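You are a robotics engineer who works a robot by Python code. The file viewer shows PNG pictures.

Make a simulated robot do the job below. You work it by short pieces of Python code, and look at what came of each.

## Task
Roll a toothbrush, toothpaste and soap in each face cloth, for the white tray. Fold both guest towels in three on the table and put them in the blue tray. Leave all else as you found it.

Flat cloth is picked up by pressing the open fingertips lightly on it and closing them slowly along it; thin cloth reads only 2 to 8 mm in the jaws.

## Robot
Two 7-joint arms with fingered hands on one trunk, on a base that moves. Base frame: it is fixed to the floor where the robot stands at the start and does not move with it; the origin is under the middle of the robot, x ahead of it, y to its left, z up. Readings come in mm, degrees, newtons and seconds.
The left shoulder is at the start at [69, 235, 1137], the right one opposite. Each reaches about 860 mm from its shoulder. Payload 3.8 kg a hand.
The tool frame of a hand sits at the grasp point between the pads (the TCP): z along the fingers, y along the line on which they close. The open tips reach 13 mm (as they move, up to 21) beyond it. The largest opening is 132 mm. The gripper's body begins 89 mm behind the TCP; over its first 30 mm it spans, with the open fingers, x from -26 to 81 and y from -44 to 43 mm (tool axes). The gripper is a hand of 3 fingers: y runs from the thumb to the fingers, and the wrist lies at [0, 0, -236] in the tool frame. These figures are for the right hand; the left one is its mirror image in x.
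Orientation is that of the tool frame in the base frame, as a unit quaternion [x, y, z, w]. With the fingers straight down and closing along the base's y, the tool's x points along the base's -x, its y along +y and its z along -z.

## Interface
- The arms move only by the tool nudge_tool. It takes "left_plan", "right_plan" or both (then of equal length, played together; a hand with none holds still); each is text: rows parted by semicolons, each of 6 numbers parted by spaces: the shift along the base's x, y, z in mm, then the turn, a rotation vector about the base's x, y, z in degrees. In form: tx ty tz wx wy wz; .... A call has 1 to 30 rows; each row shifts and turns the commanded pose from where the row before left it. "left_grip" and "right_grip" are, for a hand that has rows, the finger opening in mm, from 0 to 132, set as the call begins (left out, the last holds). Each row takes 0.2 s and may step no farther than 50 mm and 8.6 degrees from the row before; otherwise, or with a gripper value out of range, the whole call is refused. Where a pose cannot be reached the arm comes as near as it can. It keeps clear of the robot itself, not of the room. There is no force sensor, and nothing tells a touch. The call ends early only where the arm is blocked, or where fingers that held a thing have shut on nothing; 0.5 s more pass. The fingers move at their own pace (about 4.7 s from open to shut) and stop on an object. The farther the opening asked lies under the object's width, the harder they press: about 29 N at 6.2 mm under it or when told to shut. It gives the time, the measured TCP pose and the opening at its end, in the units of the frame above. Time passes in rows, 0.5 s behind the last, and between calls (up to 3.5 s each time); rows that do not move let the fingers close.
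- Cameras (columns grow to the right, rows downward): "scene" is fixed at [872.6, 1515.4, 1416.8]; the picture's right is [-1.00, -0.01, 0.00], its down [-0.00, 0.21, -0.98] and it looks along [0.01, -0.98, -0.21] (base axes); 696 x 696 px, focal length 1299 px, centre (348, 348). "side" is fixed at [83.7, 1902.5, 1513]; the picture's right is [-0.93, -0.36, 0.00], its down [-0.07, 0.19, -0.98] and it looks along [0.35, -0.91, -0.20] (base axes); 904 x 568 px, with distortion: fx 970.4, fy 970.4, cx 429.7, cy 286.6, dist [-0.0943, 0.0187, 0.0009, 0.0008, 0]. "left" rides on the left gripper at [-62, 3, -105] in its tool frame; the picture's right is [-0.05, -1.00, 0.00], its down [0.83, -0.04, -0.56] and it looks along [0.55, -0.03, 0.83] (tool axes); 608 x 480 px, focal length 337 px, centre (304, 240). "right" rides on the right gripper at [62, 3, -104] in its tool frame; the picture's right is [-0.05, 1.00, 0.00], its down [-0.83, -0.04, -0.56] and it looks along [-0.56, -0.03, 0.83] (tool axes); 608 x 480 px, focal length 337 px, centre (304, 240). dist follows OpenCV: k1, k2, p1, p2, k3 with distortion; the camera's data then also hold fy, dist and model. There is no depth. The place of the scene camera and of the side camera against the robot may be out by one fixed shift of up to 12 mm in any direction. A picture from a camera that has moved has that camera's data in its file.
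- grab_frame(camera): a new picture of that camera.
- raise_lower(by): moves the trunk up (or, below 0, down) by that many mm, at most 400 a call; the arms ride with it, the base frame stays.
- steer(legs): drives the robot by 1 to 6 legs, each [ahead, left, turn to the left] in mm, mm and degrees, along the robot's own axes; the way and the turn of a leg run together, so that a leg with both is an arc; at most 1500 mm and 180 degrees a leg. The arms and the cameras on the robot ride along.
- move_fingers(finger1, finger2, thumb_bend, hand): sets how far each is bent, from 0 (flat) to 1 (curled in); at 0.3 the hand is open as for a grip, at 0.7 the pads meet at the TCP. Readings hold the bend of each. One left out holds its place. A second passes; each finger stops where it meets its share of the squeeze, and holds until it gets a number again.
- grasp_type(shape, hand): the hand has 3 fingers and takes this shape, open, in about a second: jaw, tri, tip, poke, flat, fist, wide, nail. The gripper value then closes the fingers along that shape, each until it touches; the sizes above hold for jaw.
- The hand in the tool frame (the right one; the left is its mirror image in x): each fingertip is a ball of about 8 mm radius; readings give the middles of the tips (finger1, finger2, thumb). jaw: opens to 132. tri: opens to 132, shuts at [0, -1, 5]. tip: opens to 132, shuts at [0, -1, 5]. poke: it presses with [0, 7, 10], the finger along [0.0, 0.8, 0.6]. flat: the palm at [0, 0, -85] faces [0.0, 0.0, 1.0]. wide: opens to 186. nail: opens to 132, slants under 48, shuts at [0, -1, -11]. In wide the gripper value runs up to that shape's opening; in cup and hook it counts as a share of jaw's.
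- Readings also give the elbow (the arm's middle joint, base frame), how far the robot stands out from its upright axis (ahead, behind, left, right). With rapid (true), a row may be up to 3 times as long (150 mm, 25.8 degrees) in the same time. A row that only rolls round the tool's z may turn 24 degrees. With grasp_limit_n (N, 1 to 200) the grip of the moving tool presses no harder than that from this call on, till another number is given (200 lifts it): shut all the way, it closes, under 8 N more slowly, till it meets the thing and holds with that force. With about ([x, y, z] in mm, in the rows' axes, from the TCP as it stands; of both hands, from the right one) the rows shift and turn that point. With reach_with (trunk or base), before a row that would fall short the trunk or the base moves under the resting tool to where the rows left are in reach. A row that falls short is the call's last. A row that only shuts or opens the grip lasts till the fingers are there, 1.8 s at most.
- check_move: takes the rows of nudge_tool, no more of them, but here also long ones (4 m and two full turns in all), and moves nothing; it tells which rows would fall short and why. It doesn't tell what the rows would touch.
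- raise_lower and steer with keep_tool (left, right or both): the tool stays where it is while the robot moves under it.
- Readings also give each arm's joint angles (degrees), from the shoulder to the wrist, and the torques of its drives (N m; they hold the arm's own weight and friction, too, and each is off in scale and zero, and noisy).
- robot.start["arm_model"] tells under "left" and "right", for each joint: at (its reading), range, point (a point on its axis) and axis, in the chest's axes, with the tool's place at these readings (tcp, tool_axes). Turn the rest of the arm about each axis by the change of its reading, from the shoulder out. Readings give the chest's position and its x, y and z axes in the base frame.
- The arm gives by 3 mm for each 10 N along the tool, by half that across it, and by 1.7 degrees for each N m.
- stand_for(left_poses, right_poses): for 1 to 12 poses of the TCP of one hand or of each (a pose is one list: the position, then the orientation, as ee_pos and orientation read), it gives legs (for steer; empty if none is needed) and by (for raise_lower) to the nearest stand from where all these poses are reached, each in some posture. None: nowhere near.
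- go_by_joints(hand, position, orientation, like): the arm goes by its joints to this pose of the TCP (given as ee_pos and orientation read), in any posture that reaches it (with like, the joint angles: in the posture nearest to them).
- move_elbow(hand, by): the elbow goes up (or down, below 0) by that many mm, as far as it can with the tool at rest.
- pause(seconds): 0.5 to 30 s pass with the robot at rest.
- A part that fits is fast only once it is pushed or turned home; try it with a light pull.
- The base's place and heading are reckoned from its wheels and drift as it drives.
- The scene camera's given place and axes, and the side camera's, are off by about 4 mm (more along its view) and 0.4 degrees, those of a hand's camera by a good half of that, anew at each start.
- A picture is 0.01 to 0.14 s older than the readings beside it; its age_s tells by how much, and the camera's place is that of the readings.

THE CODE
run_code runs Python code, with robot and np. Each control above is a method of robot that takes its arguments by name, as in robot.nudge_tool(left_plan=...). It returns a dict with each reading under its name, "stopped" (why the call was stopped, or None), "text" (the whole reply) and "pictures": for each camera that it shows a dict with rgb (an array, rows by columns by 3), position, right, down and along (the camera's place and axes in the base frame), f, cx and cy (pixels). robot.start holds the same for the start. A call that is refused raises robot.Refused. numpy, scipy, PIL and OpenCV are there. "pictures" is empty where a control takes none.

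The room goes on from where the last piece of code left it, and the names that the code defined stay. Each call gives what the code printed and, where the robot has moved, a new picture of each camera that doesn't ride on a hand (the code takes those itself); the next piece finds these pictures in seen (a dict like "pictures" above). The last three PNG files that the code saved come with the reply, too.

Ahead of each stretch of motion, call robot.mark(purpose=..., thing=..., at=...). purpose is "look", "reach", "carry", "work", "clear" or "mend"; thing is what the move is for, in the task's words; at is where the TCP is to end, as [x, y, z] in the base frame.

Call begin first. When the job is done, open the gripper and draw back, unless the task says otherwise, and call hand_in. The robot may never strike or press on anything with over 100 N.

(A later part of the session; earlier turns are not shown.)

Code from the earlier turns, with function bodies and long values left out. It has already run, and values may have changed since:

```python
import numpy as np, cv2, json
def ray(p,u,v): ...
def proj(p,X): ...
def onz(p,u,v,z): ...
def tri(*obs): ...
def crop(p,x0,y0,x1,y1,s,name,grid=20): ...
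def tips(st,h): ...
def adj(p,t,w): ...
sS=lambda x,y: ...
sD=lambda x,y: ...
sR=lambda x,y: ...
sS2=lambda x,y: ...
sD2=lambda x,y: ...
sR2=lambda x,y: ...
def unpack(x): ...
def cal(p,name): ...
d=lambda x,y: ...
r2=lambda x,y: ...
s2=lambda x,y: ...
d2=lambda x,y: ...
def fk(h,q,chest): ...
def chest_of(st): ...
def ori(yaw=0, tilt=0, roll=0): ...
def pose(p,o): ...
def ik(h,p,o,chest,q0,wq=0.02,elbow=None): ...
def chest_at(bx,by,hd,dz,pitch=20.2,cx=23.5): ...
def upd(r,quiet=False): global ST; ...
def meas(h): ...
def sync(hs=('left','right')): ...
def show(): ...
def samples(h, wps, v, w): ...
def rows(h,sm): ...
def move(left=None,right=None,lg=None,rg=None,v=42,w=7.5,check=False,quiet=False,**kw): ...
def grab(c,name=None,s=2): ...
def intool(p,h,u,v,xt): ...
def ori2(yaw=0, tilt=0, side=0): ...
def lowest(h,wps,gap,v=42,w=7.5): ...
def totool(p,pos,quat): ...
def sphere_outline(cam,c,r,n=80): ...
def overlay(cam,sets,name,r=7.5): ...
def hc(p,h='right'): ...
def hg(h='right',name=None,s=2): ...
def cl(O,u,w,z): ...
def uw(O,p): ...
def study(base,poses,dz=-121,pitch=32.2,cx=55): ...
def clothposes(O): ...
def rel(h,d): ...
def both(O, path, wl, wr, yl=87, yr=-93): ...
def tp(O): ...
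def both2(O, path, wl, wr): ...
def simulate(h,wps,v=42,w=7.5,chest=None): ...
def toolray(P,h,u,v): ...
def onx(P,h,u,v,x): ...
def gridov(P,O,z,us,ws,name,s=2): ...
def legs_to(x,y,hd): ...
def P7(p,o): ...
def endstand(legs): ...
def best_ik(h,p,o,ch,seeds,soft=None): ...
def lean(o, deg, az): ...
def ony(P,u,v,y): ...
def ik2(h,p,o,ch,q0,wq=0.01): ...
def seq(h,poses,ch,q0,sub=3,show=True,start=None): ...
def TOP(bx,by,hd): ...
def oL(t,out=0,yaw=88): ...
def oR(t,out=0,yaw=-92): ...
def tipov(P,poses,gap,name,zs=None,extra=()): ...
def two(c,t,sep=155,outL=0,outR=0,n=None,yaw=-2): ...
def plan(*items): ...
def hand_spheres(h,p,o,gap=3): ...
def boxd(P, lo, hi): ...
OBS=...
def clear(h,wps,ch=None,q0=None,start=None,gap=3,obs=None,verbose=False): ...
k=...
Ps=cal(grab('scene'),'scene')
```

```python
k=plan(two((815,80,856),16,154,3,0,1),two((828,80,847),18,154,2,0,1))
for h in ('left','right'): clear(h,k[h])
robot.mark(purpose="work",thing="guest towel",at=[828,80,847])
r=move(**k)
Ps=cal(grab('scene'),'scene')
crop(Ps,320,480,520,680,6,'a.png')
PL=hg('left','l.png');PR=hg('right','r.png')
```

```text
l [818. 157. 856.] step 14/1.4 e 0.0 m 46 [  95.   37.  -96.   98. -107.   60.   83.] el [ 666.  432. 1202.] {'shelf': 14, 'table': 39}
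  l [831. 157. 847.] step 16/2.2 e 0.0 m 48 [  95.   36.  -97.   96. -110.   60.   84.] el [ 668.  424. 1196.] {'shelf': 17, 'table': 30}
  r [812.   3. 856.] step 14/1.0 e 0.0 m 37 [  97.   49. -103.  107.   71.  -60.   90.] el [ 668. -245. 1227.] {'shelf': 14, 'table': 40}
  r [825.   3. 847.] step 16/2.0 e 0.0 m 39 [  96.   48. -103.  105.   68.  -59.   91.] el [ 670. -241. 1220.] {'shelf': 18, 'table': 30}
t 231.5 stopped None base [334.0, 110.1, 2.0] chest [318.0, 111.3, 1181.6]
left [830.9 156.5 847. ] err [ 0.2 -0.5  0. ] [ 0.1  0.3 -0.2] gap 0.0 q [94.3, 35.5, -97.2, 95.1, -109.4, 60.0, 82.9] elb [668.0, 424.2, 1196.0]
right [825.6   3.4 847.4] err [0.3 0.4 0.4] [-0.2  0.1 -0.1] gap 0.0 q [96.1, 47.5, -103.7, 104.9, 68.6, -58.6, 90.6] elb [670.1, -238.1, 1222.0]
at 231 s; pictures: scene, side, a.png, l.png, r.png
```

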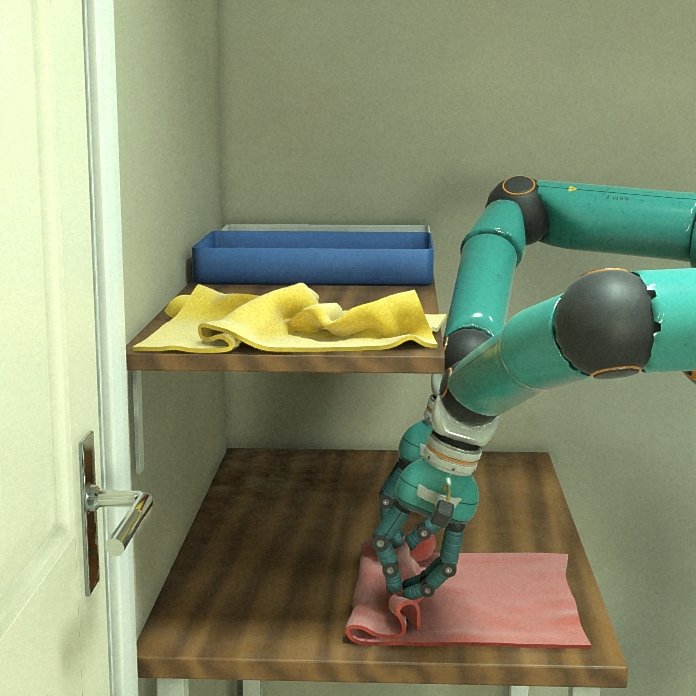

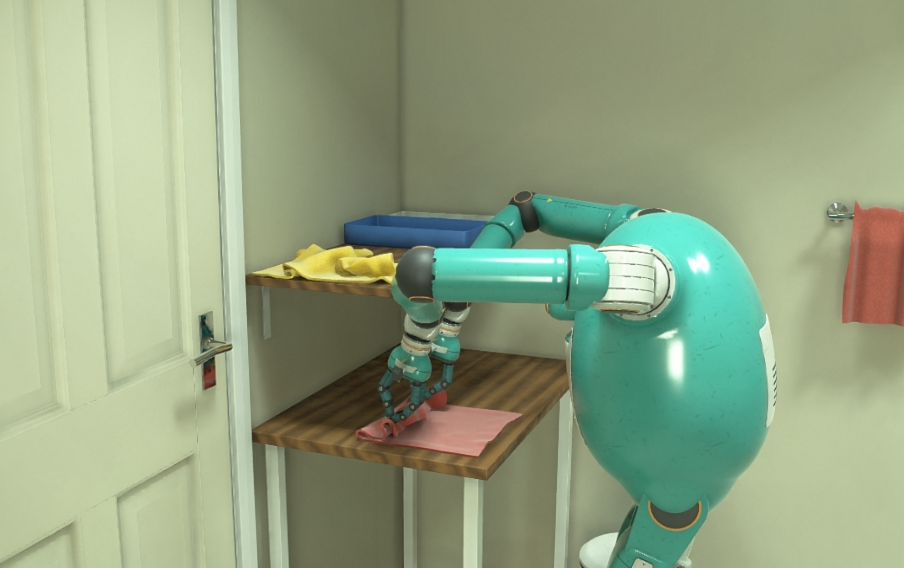

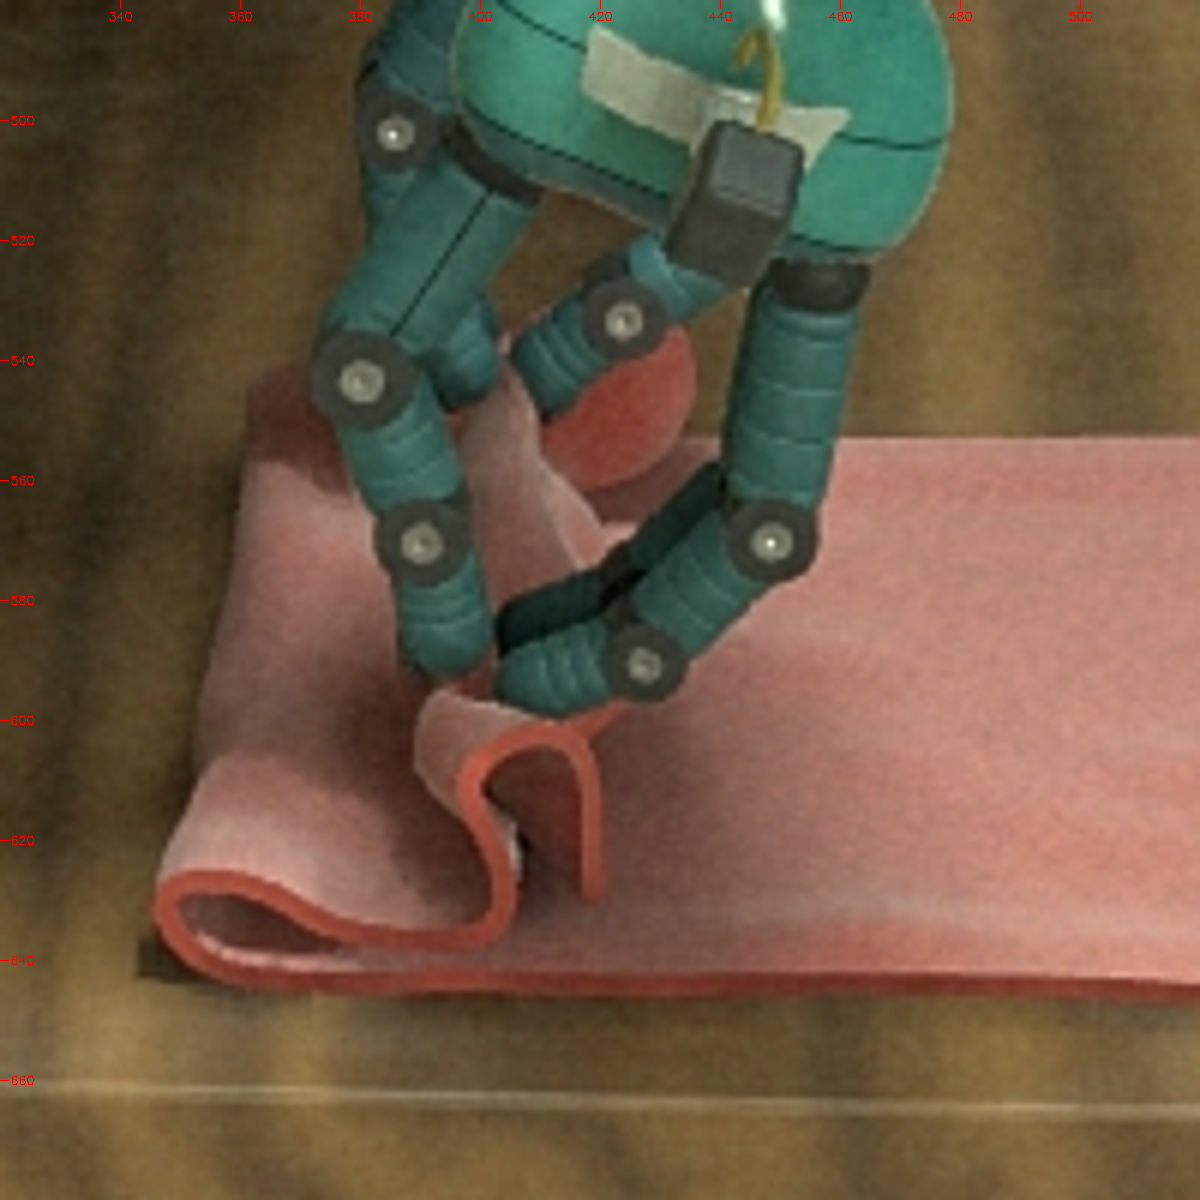

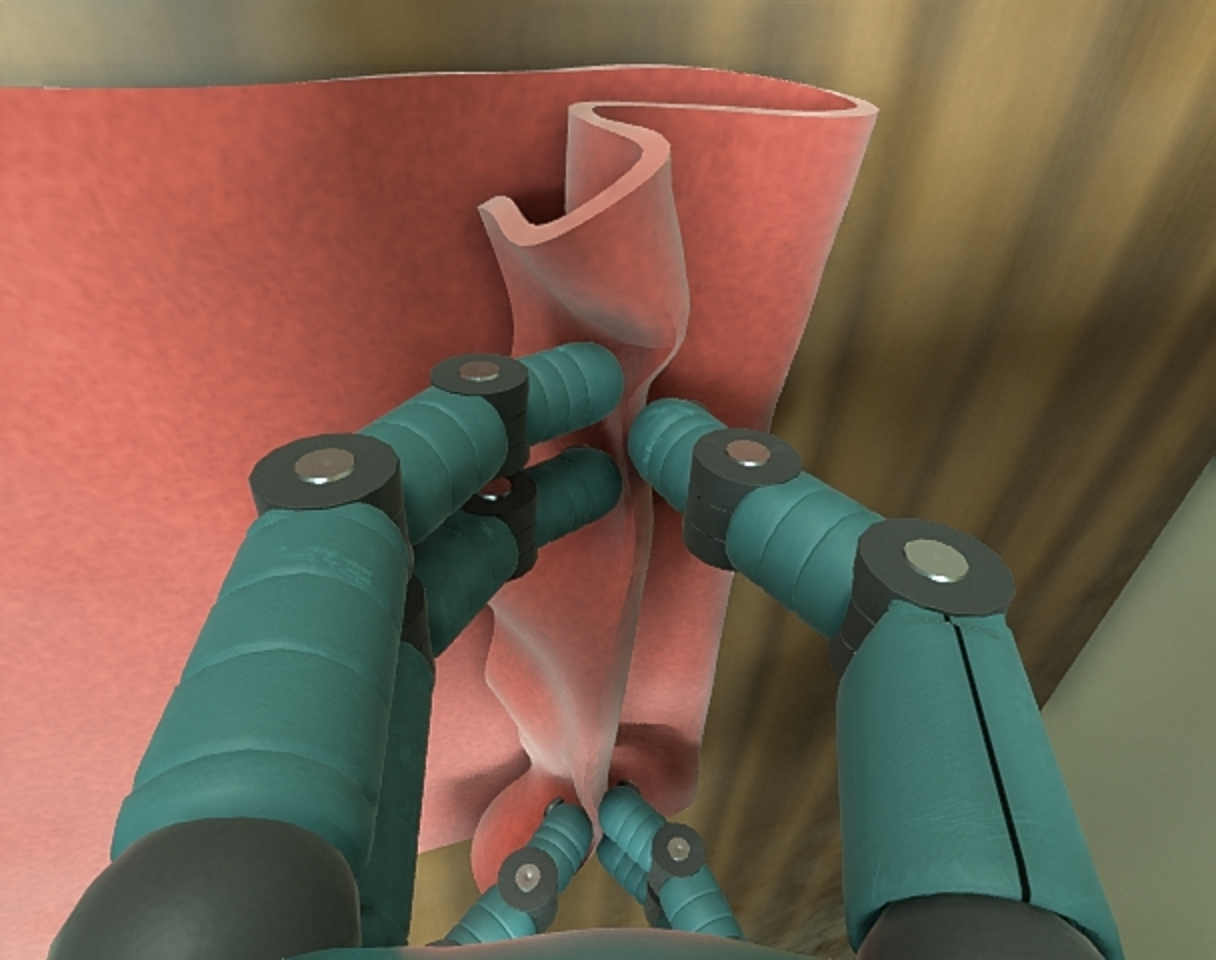

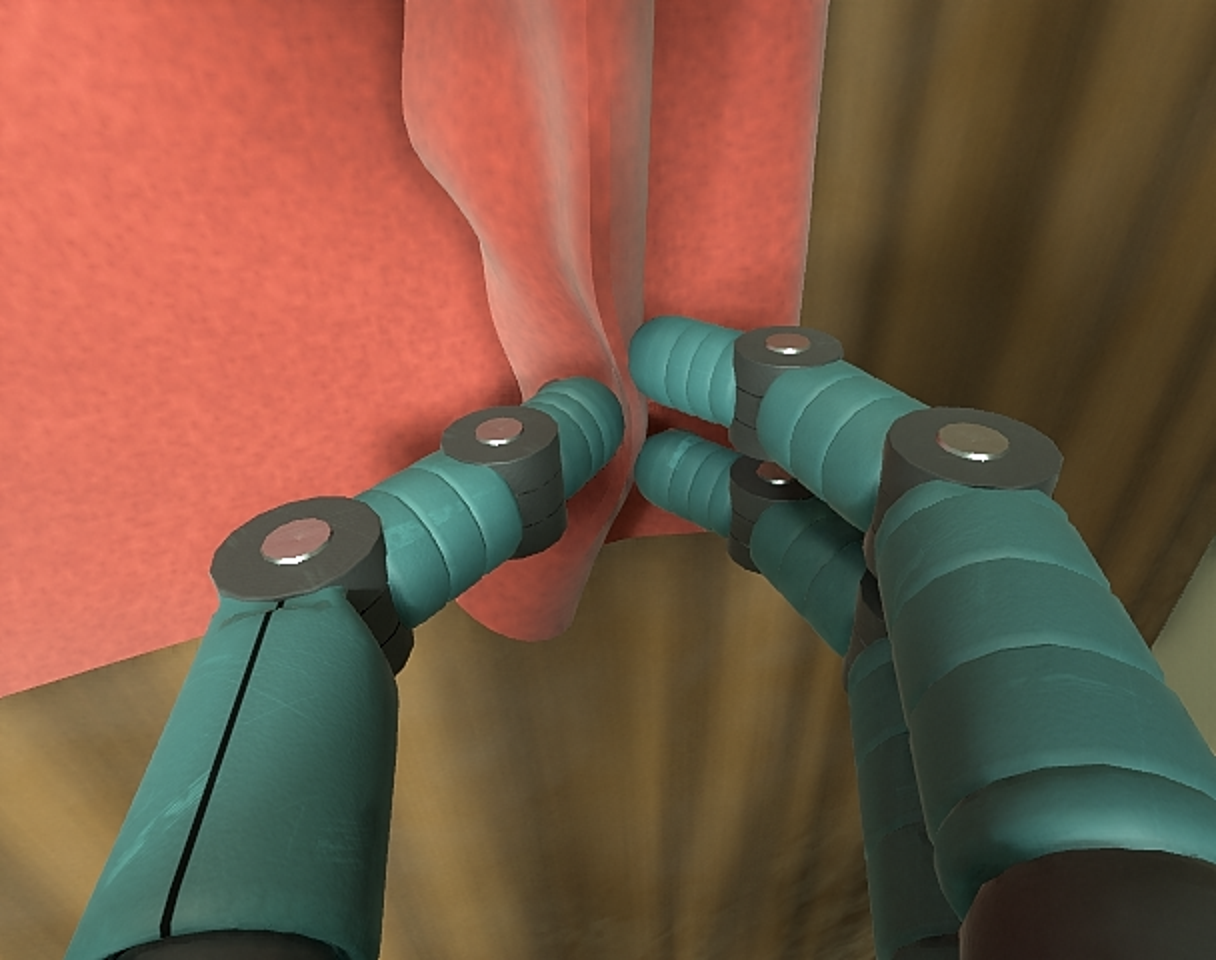

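```python
print(tri((Ps,436,544),(PL,236,424)))
print(tri((Ps,436,544),(PL,236,424),(PR,229,301)))
for uv in [(229,301),(270,320),(287,305),(302,272)]:
    print(uv,[np.round(onz(PR,*uv,z)) for z in (835,845,855)])
print('hem mid',[np.round(onz(PR,*uv,807)) for uv in [(202,5),(202,60),(240,120),(248,165),(262,200)]])
print('hem L',[np.round(onz(PL,*uv,807)) for uv in [(240,104),(257,165),(246,305),(243,338),(262,375),(265,385)]])
print('apex',[np.round(onz(PR,*uv,815)) for uv in [(414,5),(401,160)]],[np.round(onz(PL,*uv,815)) for uv in [(438,55),(388,210),(365,290),(348,400)]])
crop(Ps,380,510,460,590,12,'a.png',10)
crop(PL,210,340,360,470,7,'b.png',10)
Pd=cal(grab('side'),'side');crop(Pd,350,370,470,460,9,'c.png',10)
```

```text
(array([790.1,  11.4, 839.4]), [array([0.5, 0.1]), array([ 1.1, -0.1])])
(array([787.1, -58.3, 809.4]), [array([-0.3,  2.8]), array([0.7, 6.1]), array([-0.8, -1.8])])
(229, 301) [array([789., -37., 835.]), array([789., -28., 845.]), array([790., -19., 855.])]
(270, 320) [array([804., -55., 835.]), array([804., -45., 845.]), array([803., -34., 855.])]
(287, 305) [array([814., -49., 835.]), array([812., -39., 845.]), array([810., -29., 855.])]
(302, 272) [array([823., -32., 835.]), array([820., -23., 845.]), array([818., -15., 855.])]
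hem mid [array([806.,  69., 807.]), array([802.,  53., 807.]), array([811.,  30., 807.]), array([811.,  11., 807.]), array([814.,  -7., 807.])]
hem L [array([815., 193., 807.]), array([820., 166., 807.]), array([807.,  80., 807.]), array([803.,  51., 807.]), array([812.,   5., 807.]), array([814.,  -9., 807.])]
apex [array([882.,  62., 815.]), array([882.,   2., 815.])] [array([897., 209., 815.]), array([887., 136., 815.]), array([881.,  78., 815.]), array([882., -54., 815.])]
at 231 s; pictures: a.png, b.png, c.png
```

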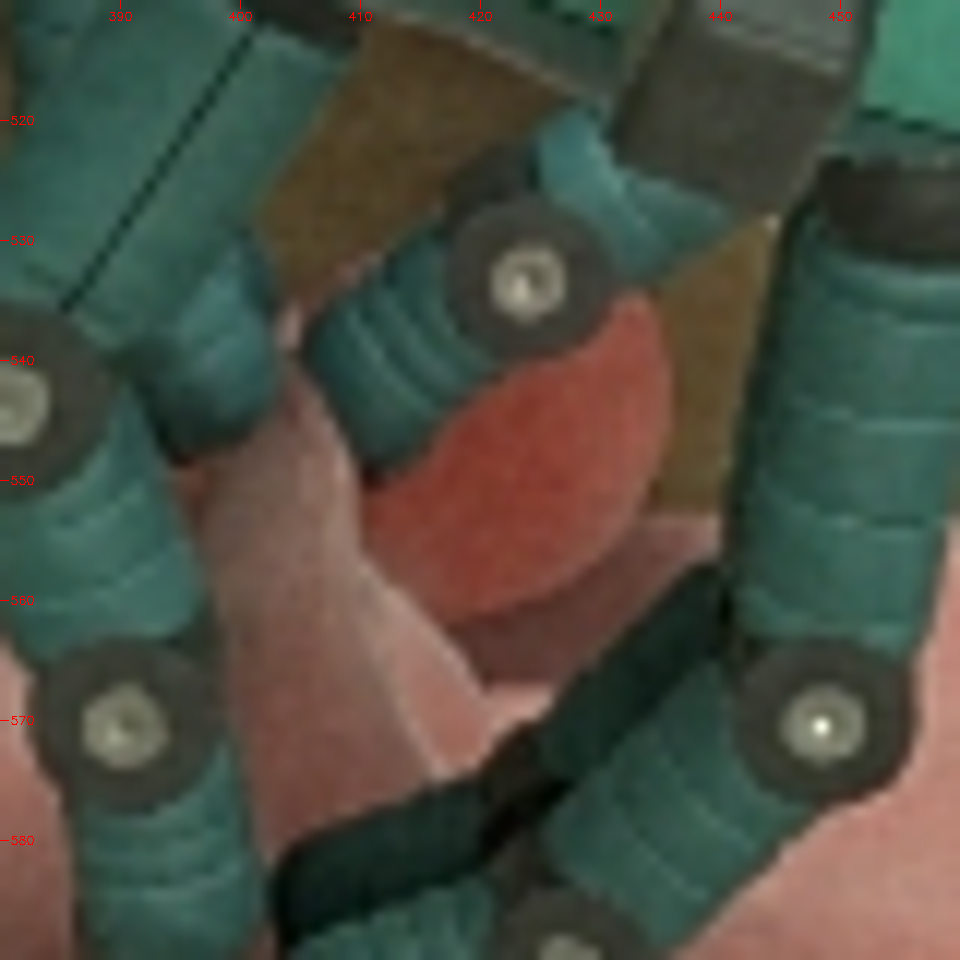

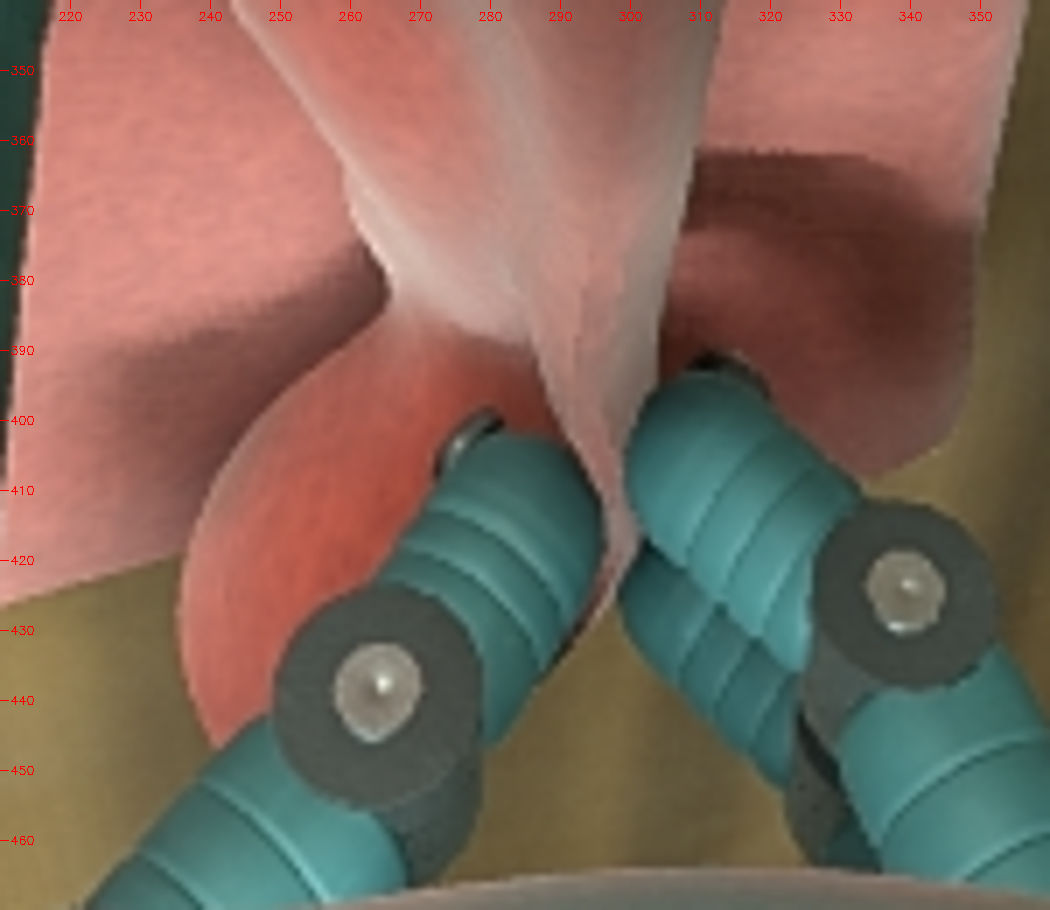

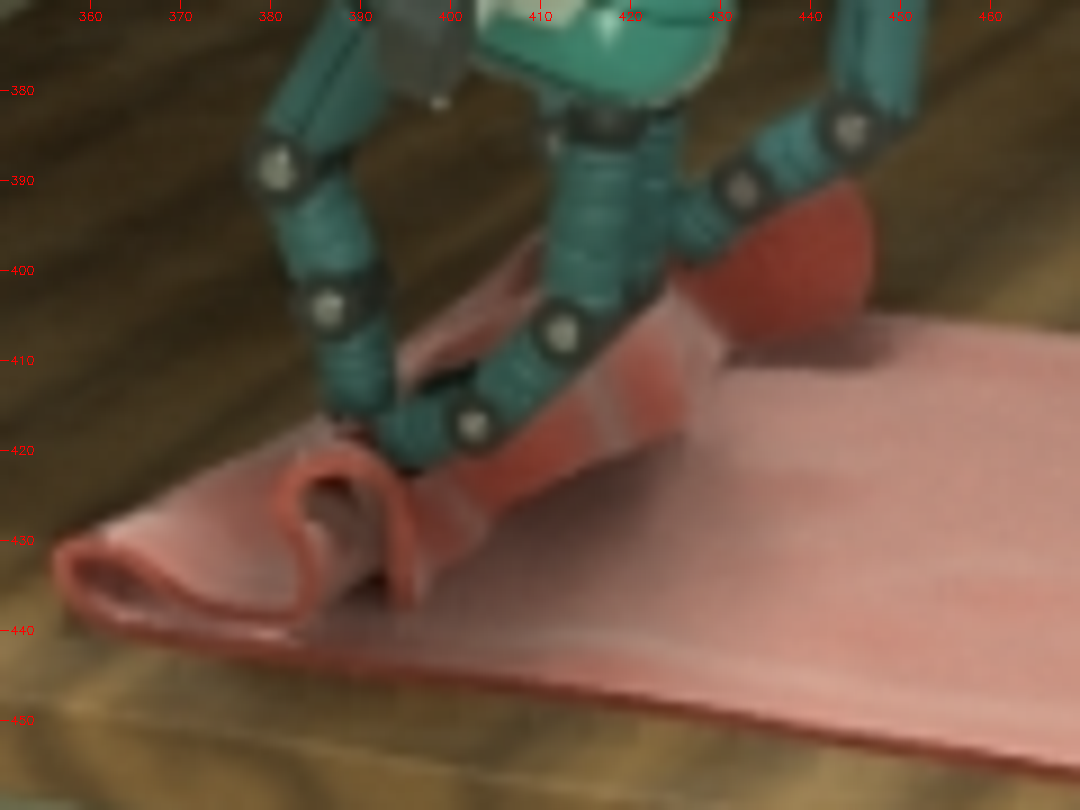

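```python
k=plan(two((840,80,868),24,154,4,0,1),two((854,80,886),29,154,6,0,1))
for h in ('left','right'): clear(h,k[h])
robot.mark(purpose="mend",thing="guest towel",at=[854,80,886])
r=move(**k)
Ps=cal(grab('scene'),'scene')
crop(Ps,320,480,520,680,6,'a.png')
PL=hg('left','l.png');PR=hg('right','r.png')
```

```text
l [843. 157. 868.] step 24/6.4 e 0.0 m 44 [  95.   38.  -97.  100. -117.   59.   88.] el [ 664.  438. 1204.] {'shelf': 19}
  l [857. 157. 886.] step 23/5.4 e 0.0 m 41 [  95.   40.  -96.  102. -123.   58.   91.] el [ 661.  448. 1209.] {'shelf': 19}
  r [837.   3. 868.] step 24/6.0 e 0.0 m 35 [  97.   49. -103.  109.   62.  -60.   96.] el [ 667. -244. 1231.] {'shelf': 19}
  r [851.   3. 886.] step 23/5.0 e 0.0 m 34 [  98.   50. -103.  110.   57.  -61.   99.] el [ 666. -245. 1237.] {'shelf': 19}
t 232.3 stopped None base [334.0, 110.1, 2.0] chest [318.5, 111.3, 1181.4]
left [856.2 156.4 885.8] err [-0.5 -0.6 -0.2] [-0.   0.2  0. ] gap 0.0 q [96.3, 40.3, -97.3, 102.1, -122.2, 56.6, 91.2] elb [660.8, 446.0, 1214.0]
right [852.    4.1 886.1] err [0.7 1.1 0.1] [-0.1  0.1 -0. ] gap 0.0 q [98.6, 49.5, -103.3, 109.8, 56.8, -61.6, 99.0] elb [667.0, -243.9, 1237.0]
at 233 s; pictures: scene, side, a.png, l.png, r.png
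```

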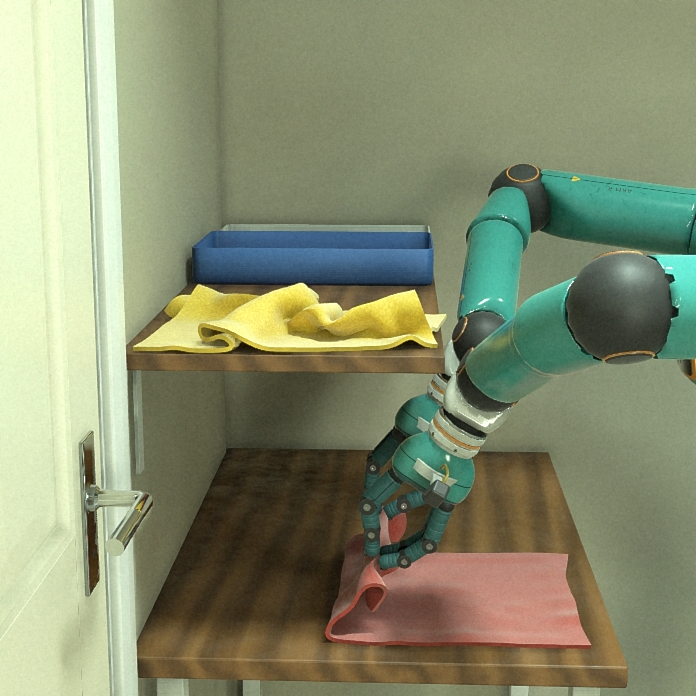

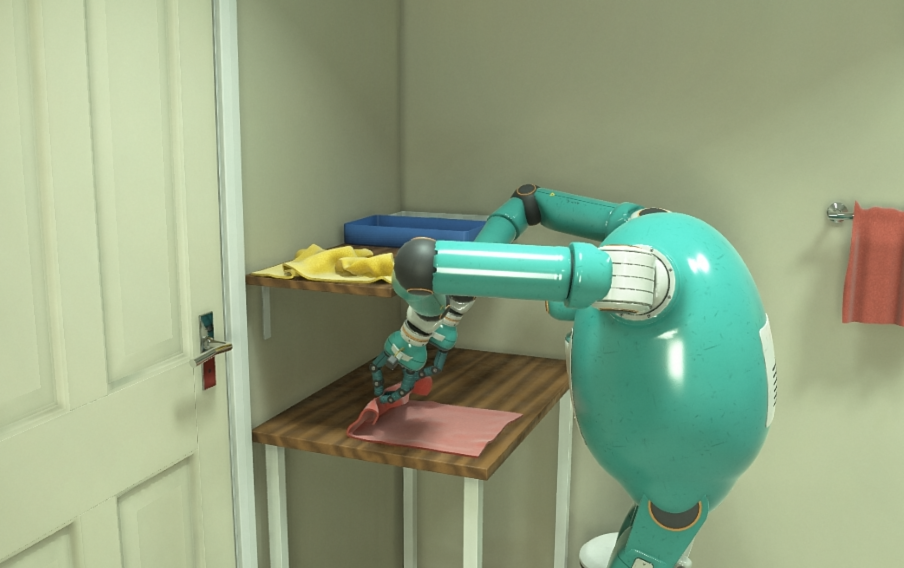

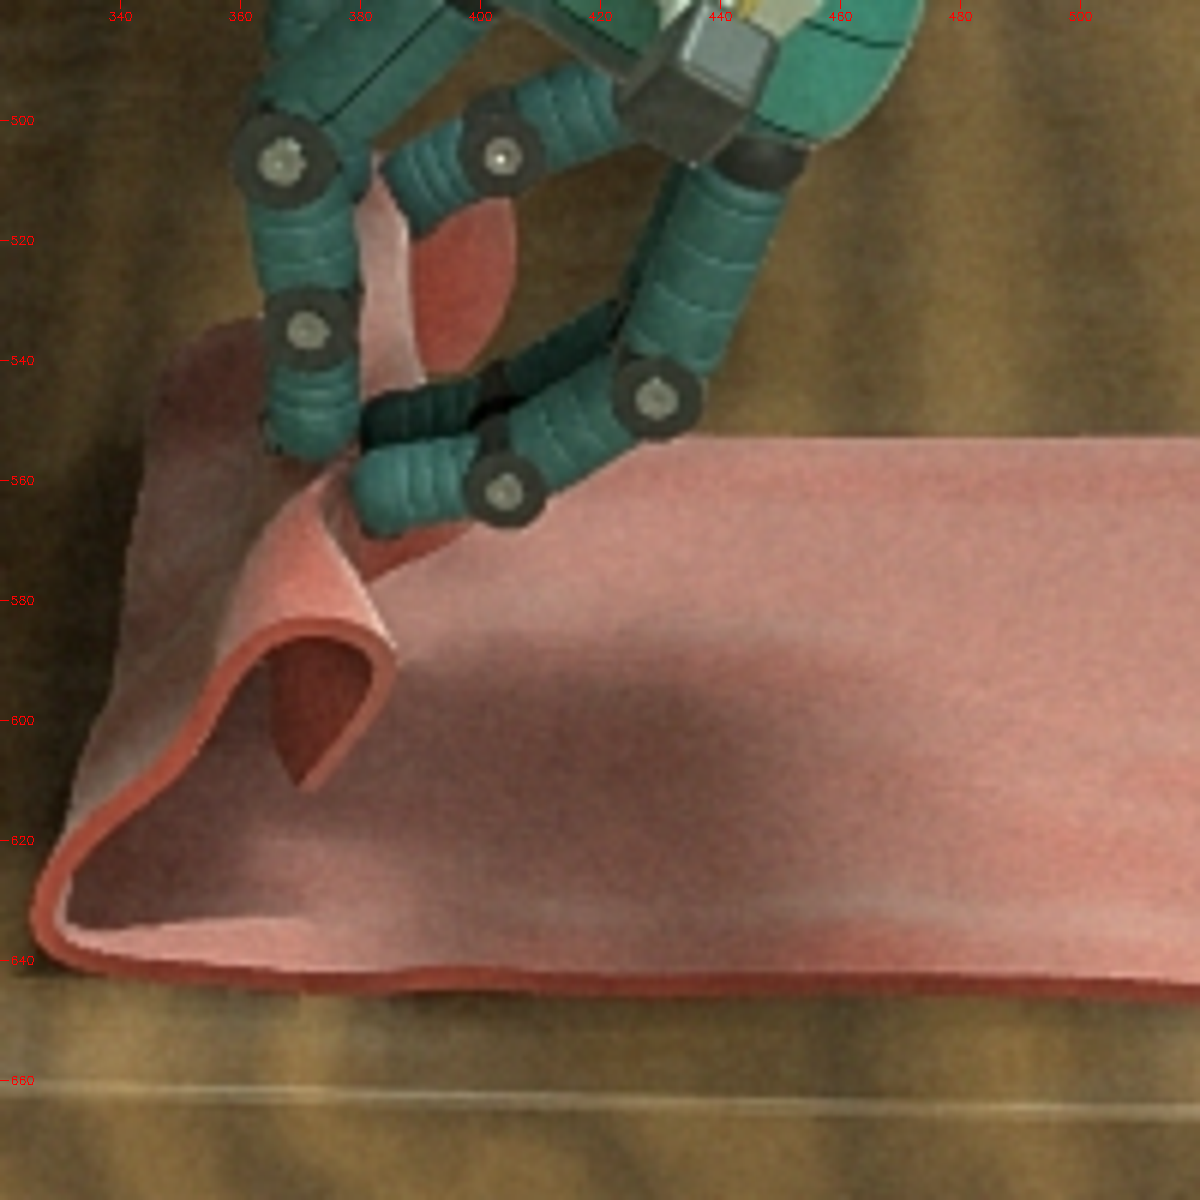

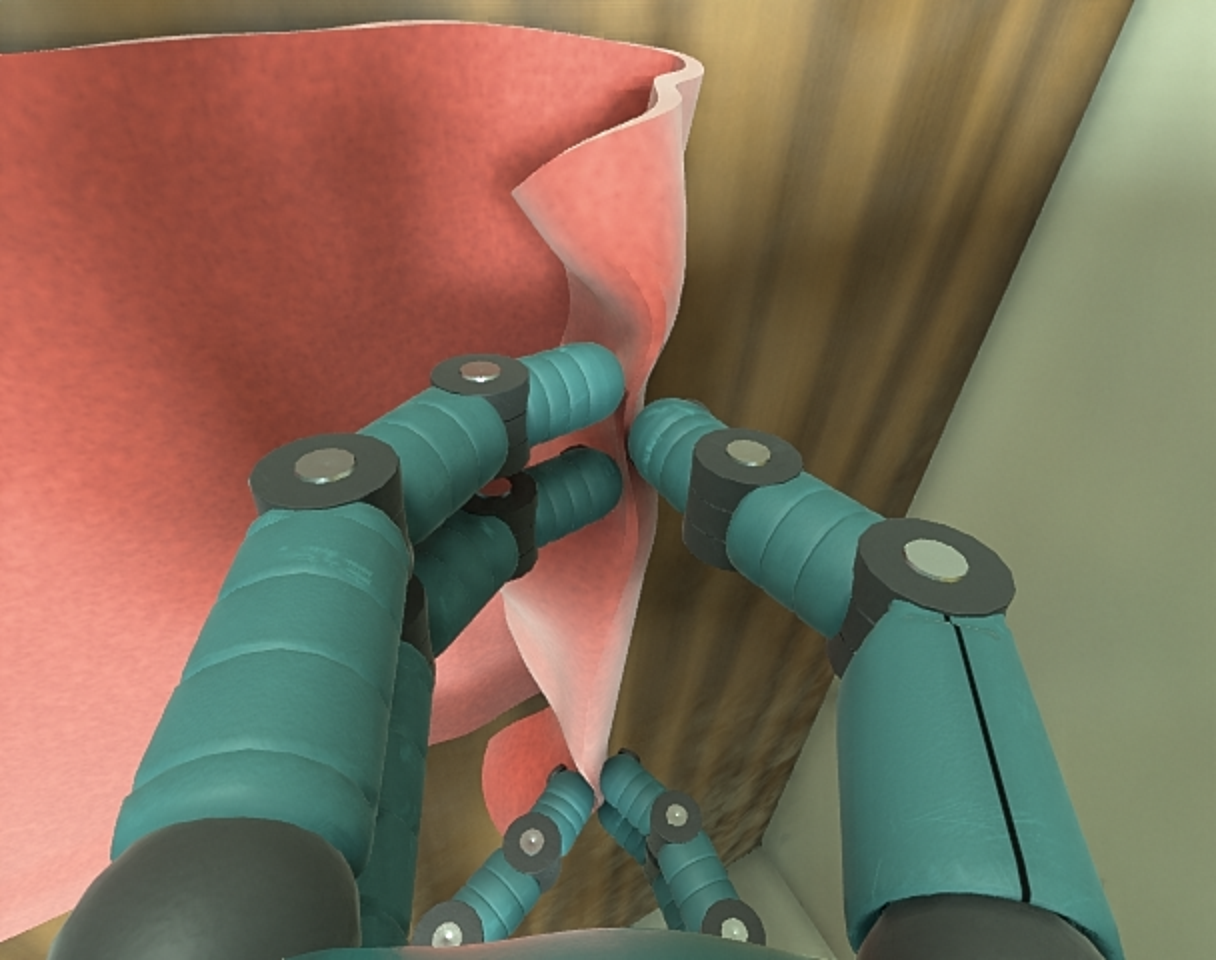

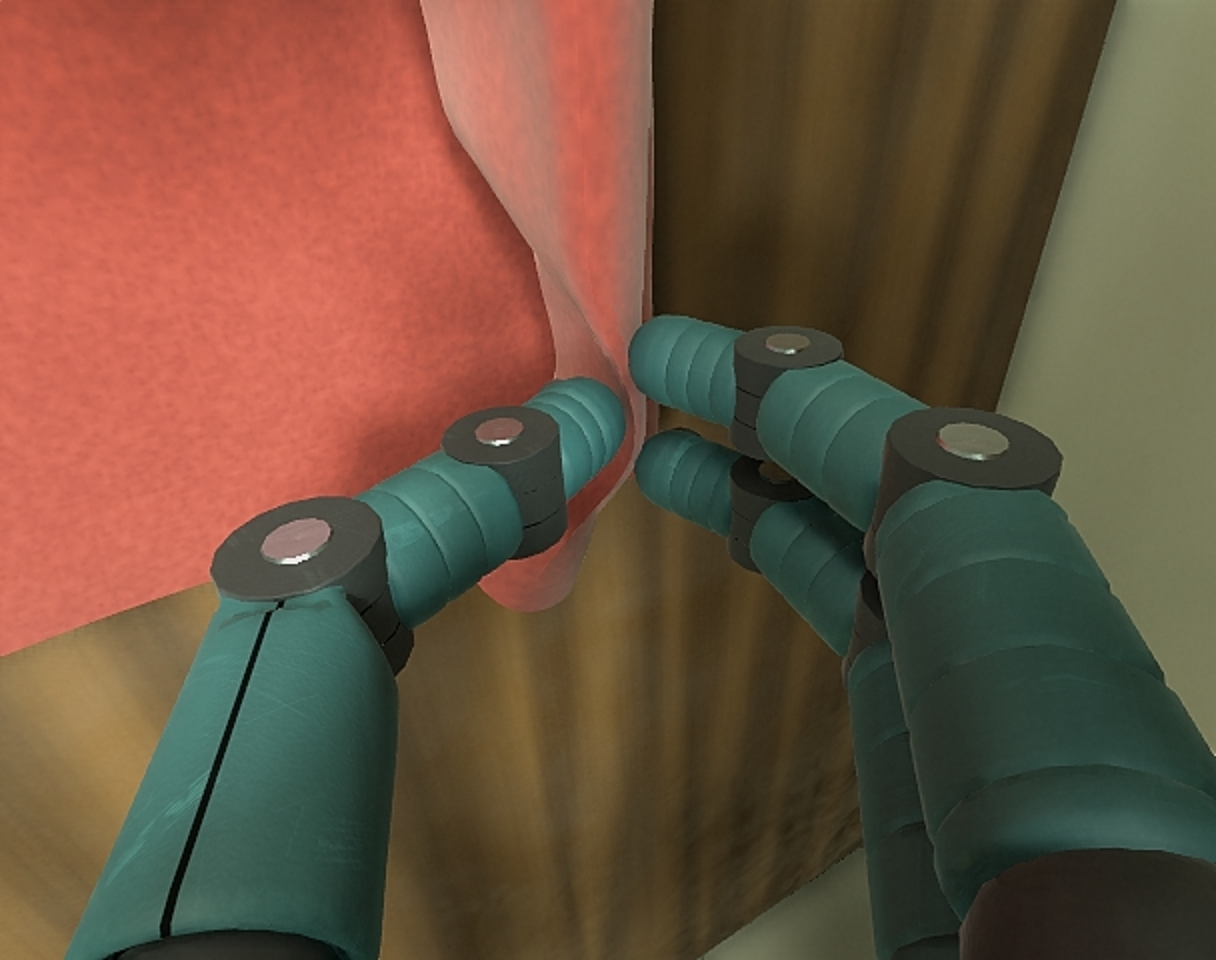

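```python
def twy(c,t,sep,yl,yr,n,outL=0,outR=0,yaw=-2):
    c=np.array(c,float); a=np.radians(yaw); d=np.array([-np.sin(a),np.cos(a),0])*sep/2
    return (c+d,oL(t,outL,90+yaw+yl),n),(c-d,oR(t,outR,-90+yaw+yr),n)
k=plan(twy((830,80,864),20,150,-14,26,4))
for h in ('left','right'): clear(h,k[h])
robot.mark(purpose="work",thing="guest towel",at=[830,80,864])
r=move(**k)
Ps=cal(grab('scene'),'scene')
crop(Ps,320,480,520,680,6,'a.png')
PL=hg('left','l.png');PR=hg('right','r.png')
```

```text
l [833. 155. 864.] step 8/4.4 e 0.0 m 47 [  99.   35. -100.   97. -110.   61.   73.] el [ 670.  414. 1217.] {'shelf': 12}
  r [827.   5. 864.] step 8/6.9 e 0.0 m 37 [ 101.   48. -107.  107.   68.  -57.   68.] el [ 670. -234. 1245.] {'shelf': 13}
t 234.6 stopped None base [334.0, 110.1, 2.0] chest [317.3, 111.1, 1182.1]
left [832.2 155.  863.6] err [-0.4  0.  -0.4] [ 0.  -0.2 -0. ] gap 0.0 q [98.5, 34.8, -100.2, 96.8, -109.7, 60.4, 73.3] elb [669.1, 412.9, 1217.9]
right [828.1   5.7 863.9] err [ 0.7  0.7 -0.1] [-0.1 -0.1  0.2] gap 0.0 q [100.9, 47.6, -107.9, 106.9, 68.3, -56.2, 67.9] elb [668.9, -231.9, 1247.1]
at 235 s; pictures: scene, side, a.png, l.png, r.png
```

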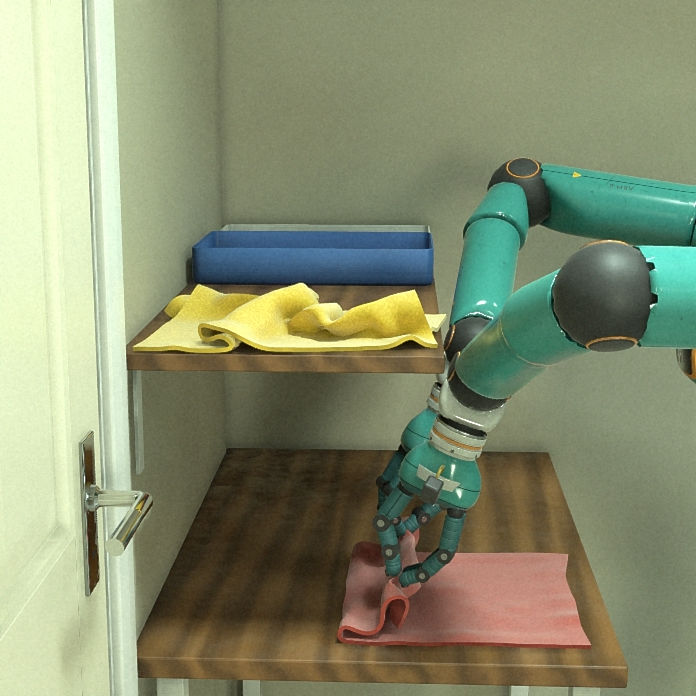

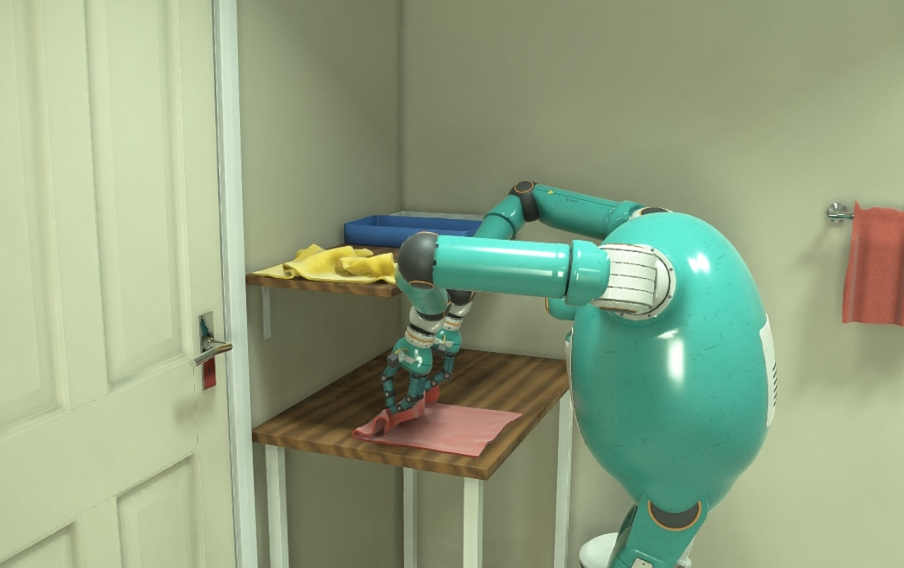

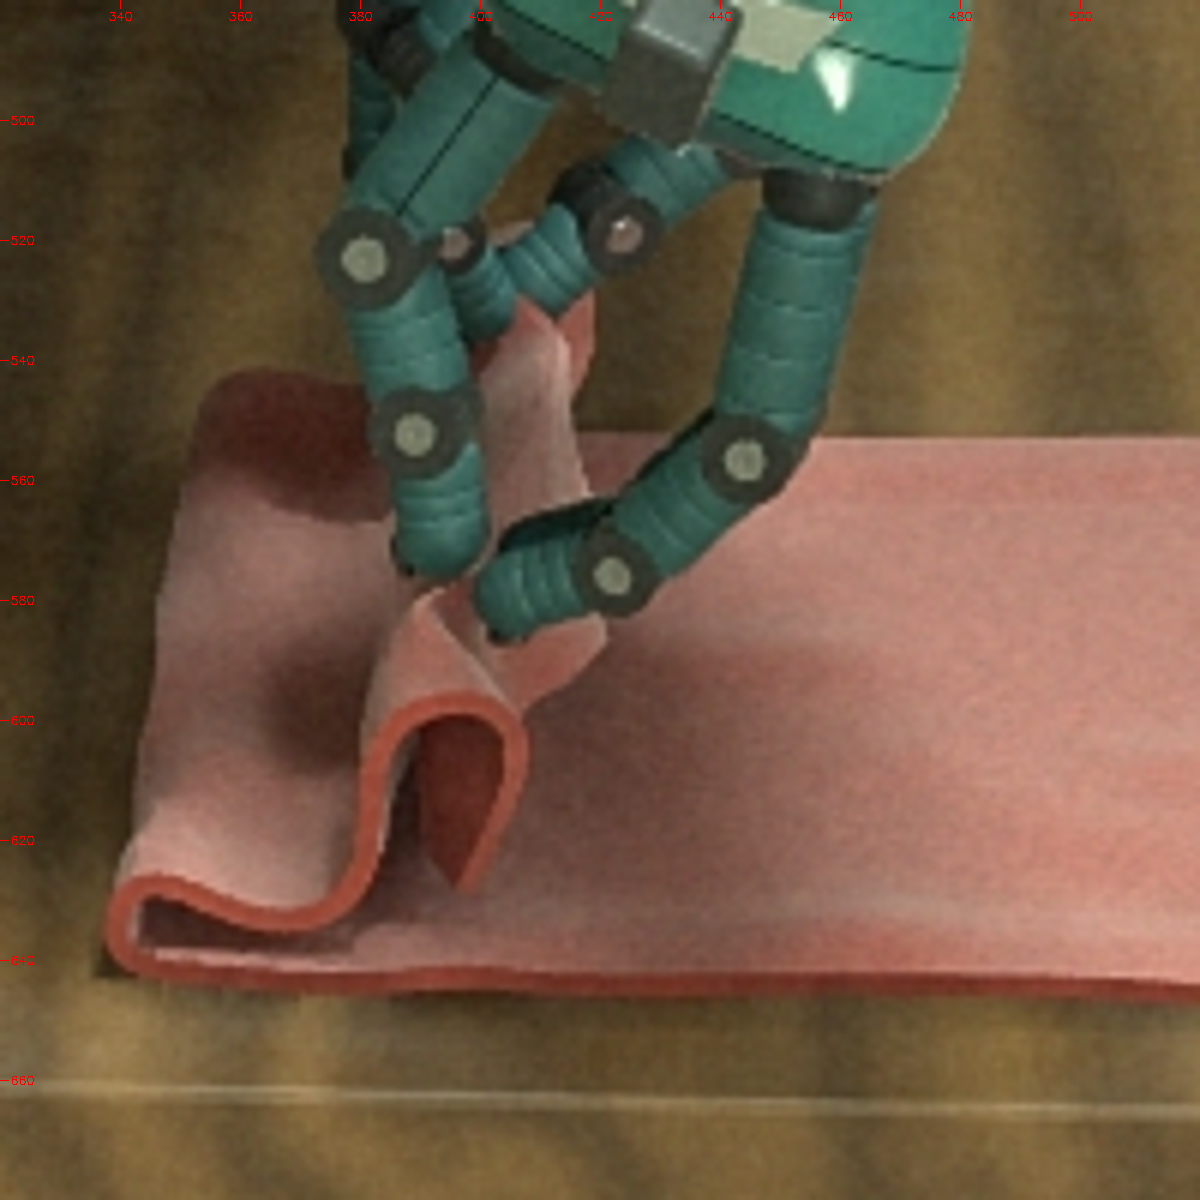

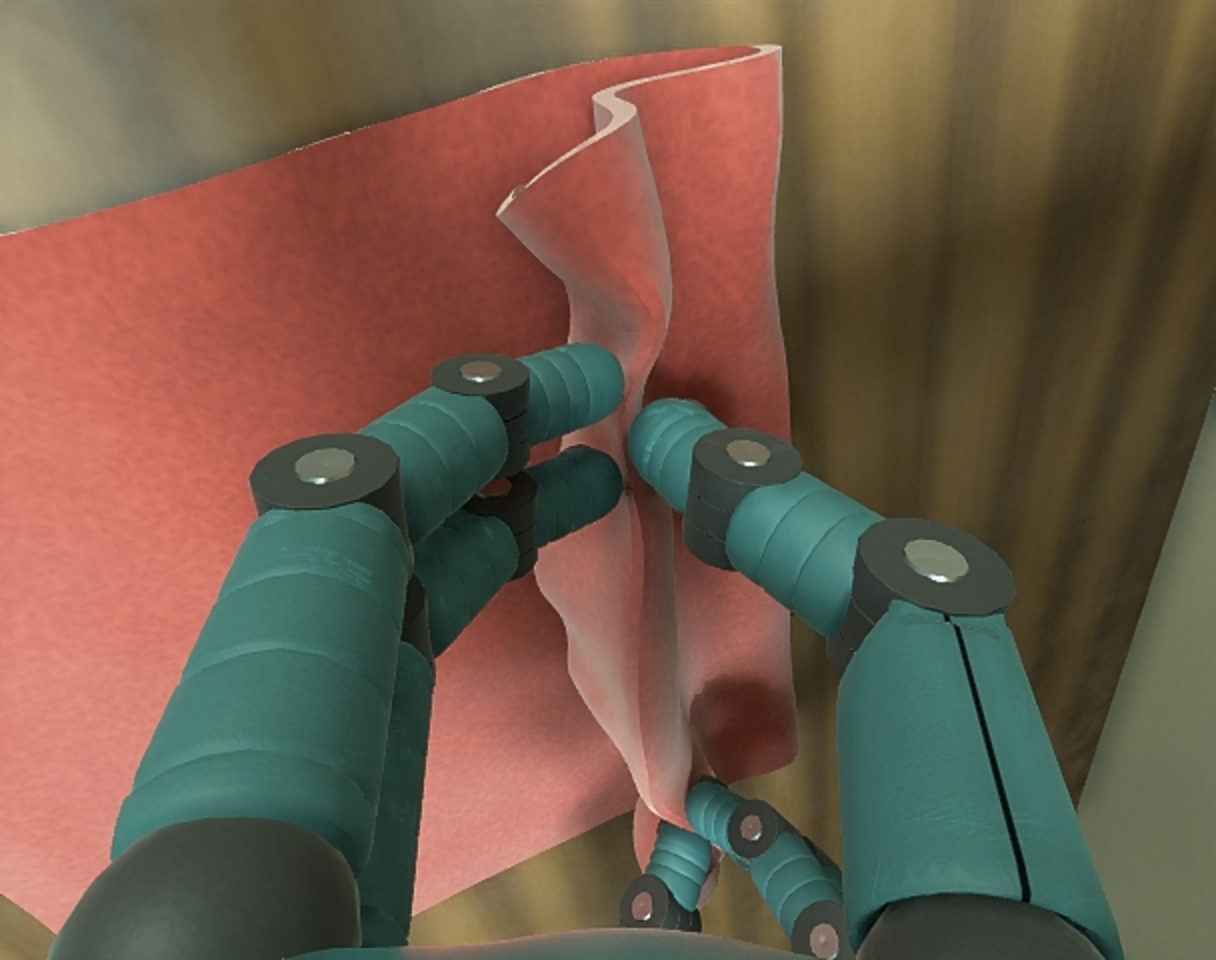

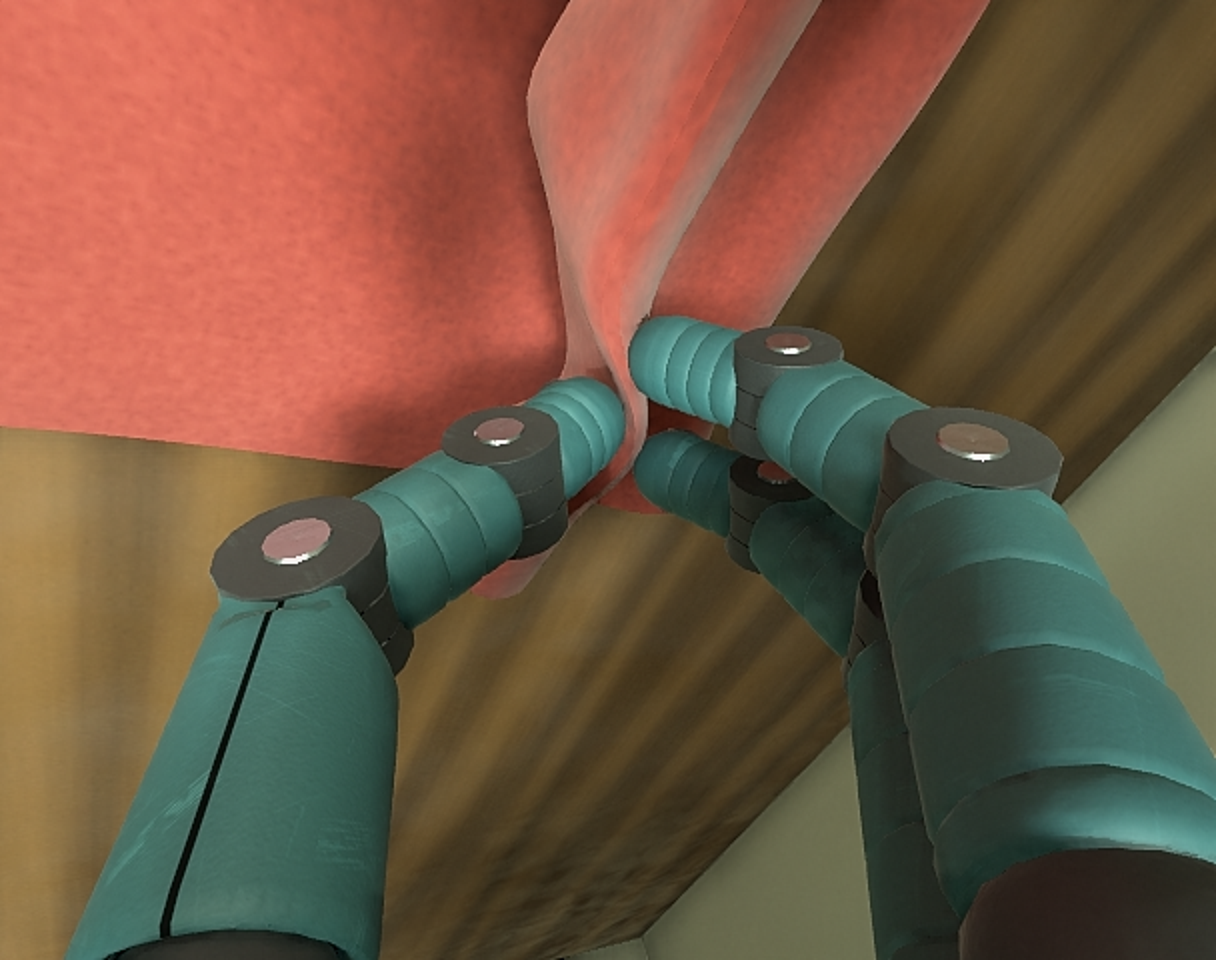

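```python
k=plan(twy((830,80,850),19,150,-14,26,1),twy((848,80,843),21,150,-14,26,1),twy((866,80,836),22,150,-14,26,1))
for h in ('left','right'): clear(h,k[h])
robot.mark(purpose="work",thing="guest towel",at=[866,80,836])
r=move(**k)
Ps=cal(grab('scene'),'scene')
crop(Ps,320,480,520,680,6,'a.png')
PL=hg('left','l.png');PR=hg('right','r.png')
```

```text
l [833. 155. 850.] step 14/1.0 e 0.0 m 46 [  97.   34. -101.   95. -109.   60.   72.] el [ 670.  410. 1209.] {'shelf': 17, 'table': 32}
  l [851. 155. 843.] step 19/2.0 e 0.0 m 46 [  96.   33. -101.   92. -111.   58.   71.] el [ 671.  406. 1202.] {'shelf': 17, 'table': 25}
  l [869. 155. 836.] step 19/1.0 e 0.0 m 46 [  95.   31. -101.   87. -111.   57.   69.] el [ 672.  400. 1194.] {'shelf': 11, 'table': 18}
  r [827.   5. 850.] step 14/1.0 e 0.0 m 39 [  99.   47. -108.  105.   69.  -55.   67.] el [ 671. -229. 1238.] {'shelf': 18, 'table': 33}
  r [845.   5. 843.] step 19/2.0 e 0.0 m 38 [  98.   45. -109.  102.   66.  -54.   67.] el [ 674. -225. 1230.] {'shelf': 12, 'table': 26}
  r [863.   5. 836.] step 19/1.0 e 0.0 m 38 [  97.   44. -109.   98.   66.  -53.   65.] el [ 676. -219. 1223.] {'shelf': 4, 'table': 19}
t 237.0 stopped None base [334.0, 110.1, 2.0] chest [316.4, 111.0, 1181.8]
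left [868.4 154.6 836.4] err [-0.2 -0.4  0.4] [-0.   0.   0.2] gap 0.0 q [96.1, 31.1, -101.8, 87.1, -110.8, 56.2, 69.3] elb [673.1, 398.2, 1196.1]
right [862.3   5.8 836. ] err [-1.1  0.8  0. ] [0.1 0.  0.1] gap 0.0 q [98.0, 43.8, -109.2, 98.2, 66.3, -52.3, 65.7] elb [677.1, -217.9, 1224.0]
at 237 s; pictures: scene, side, a.png, l.png, r.png
```

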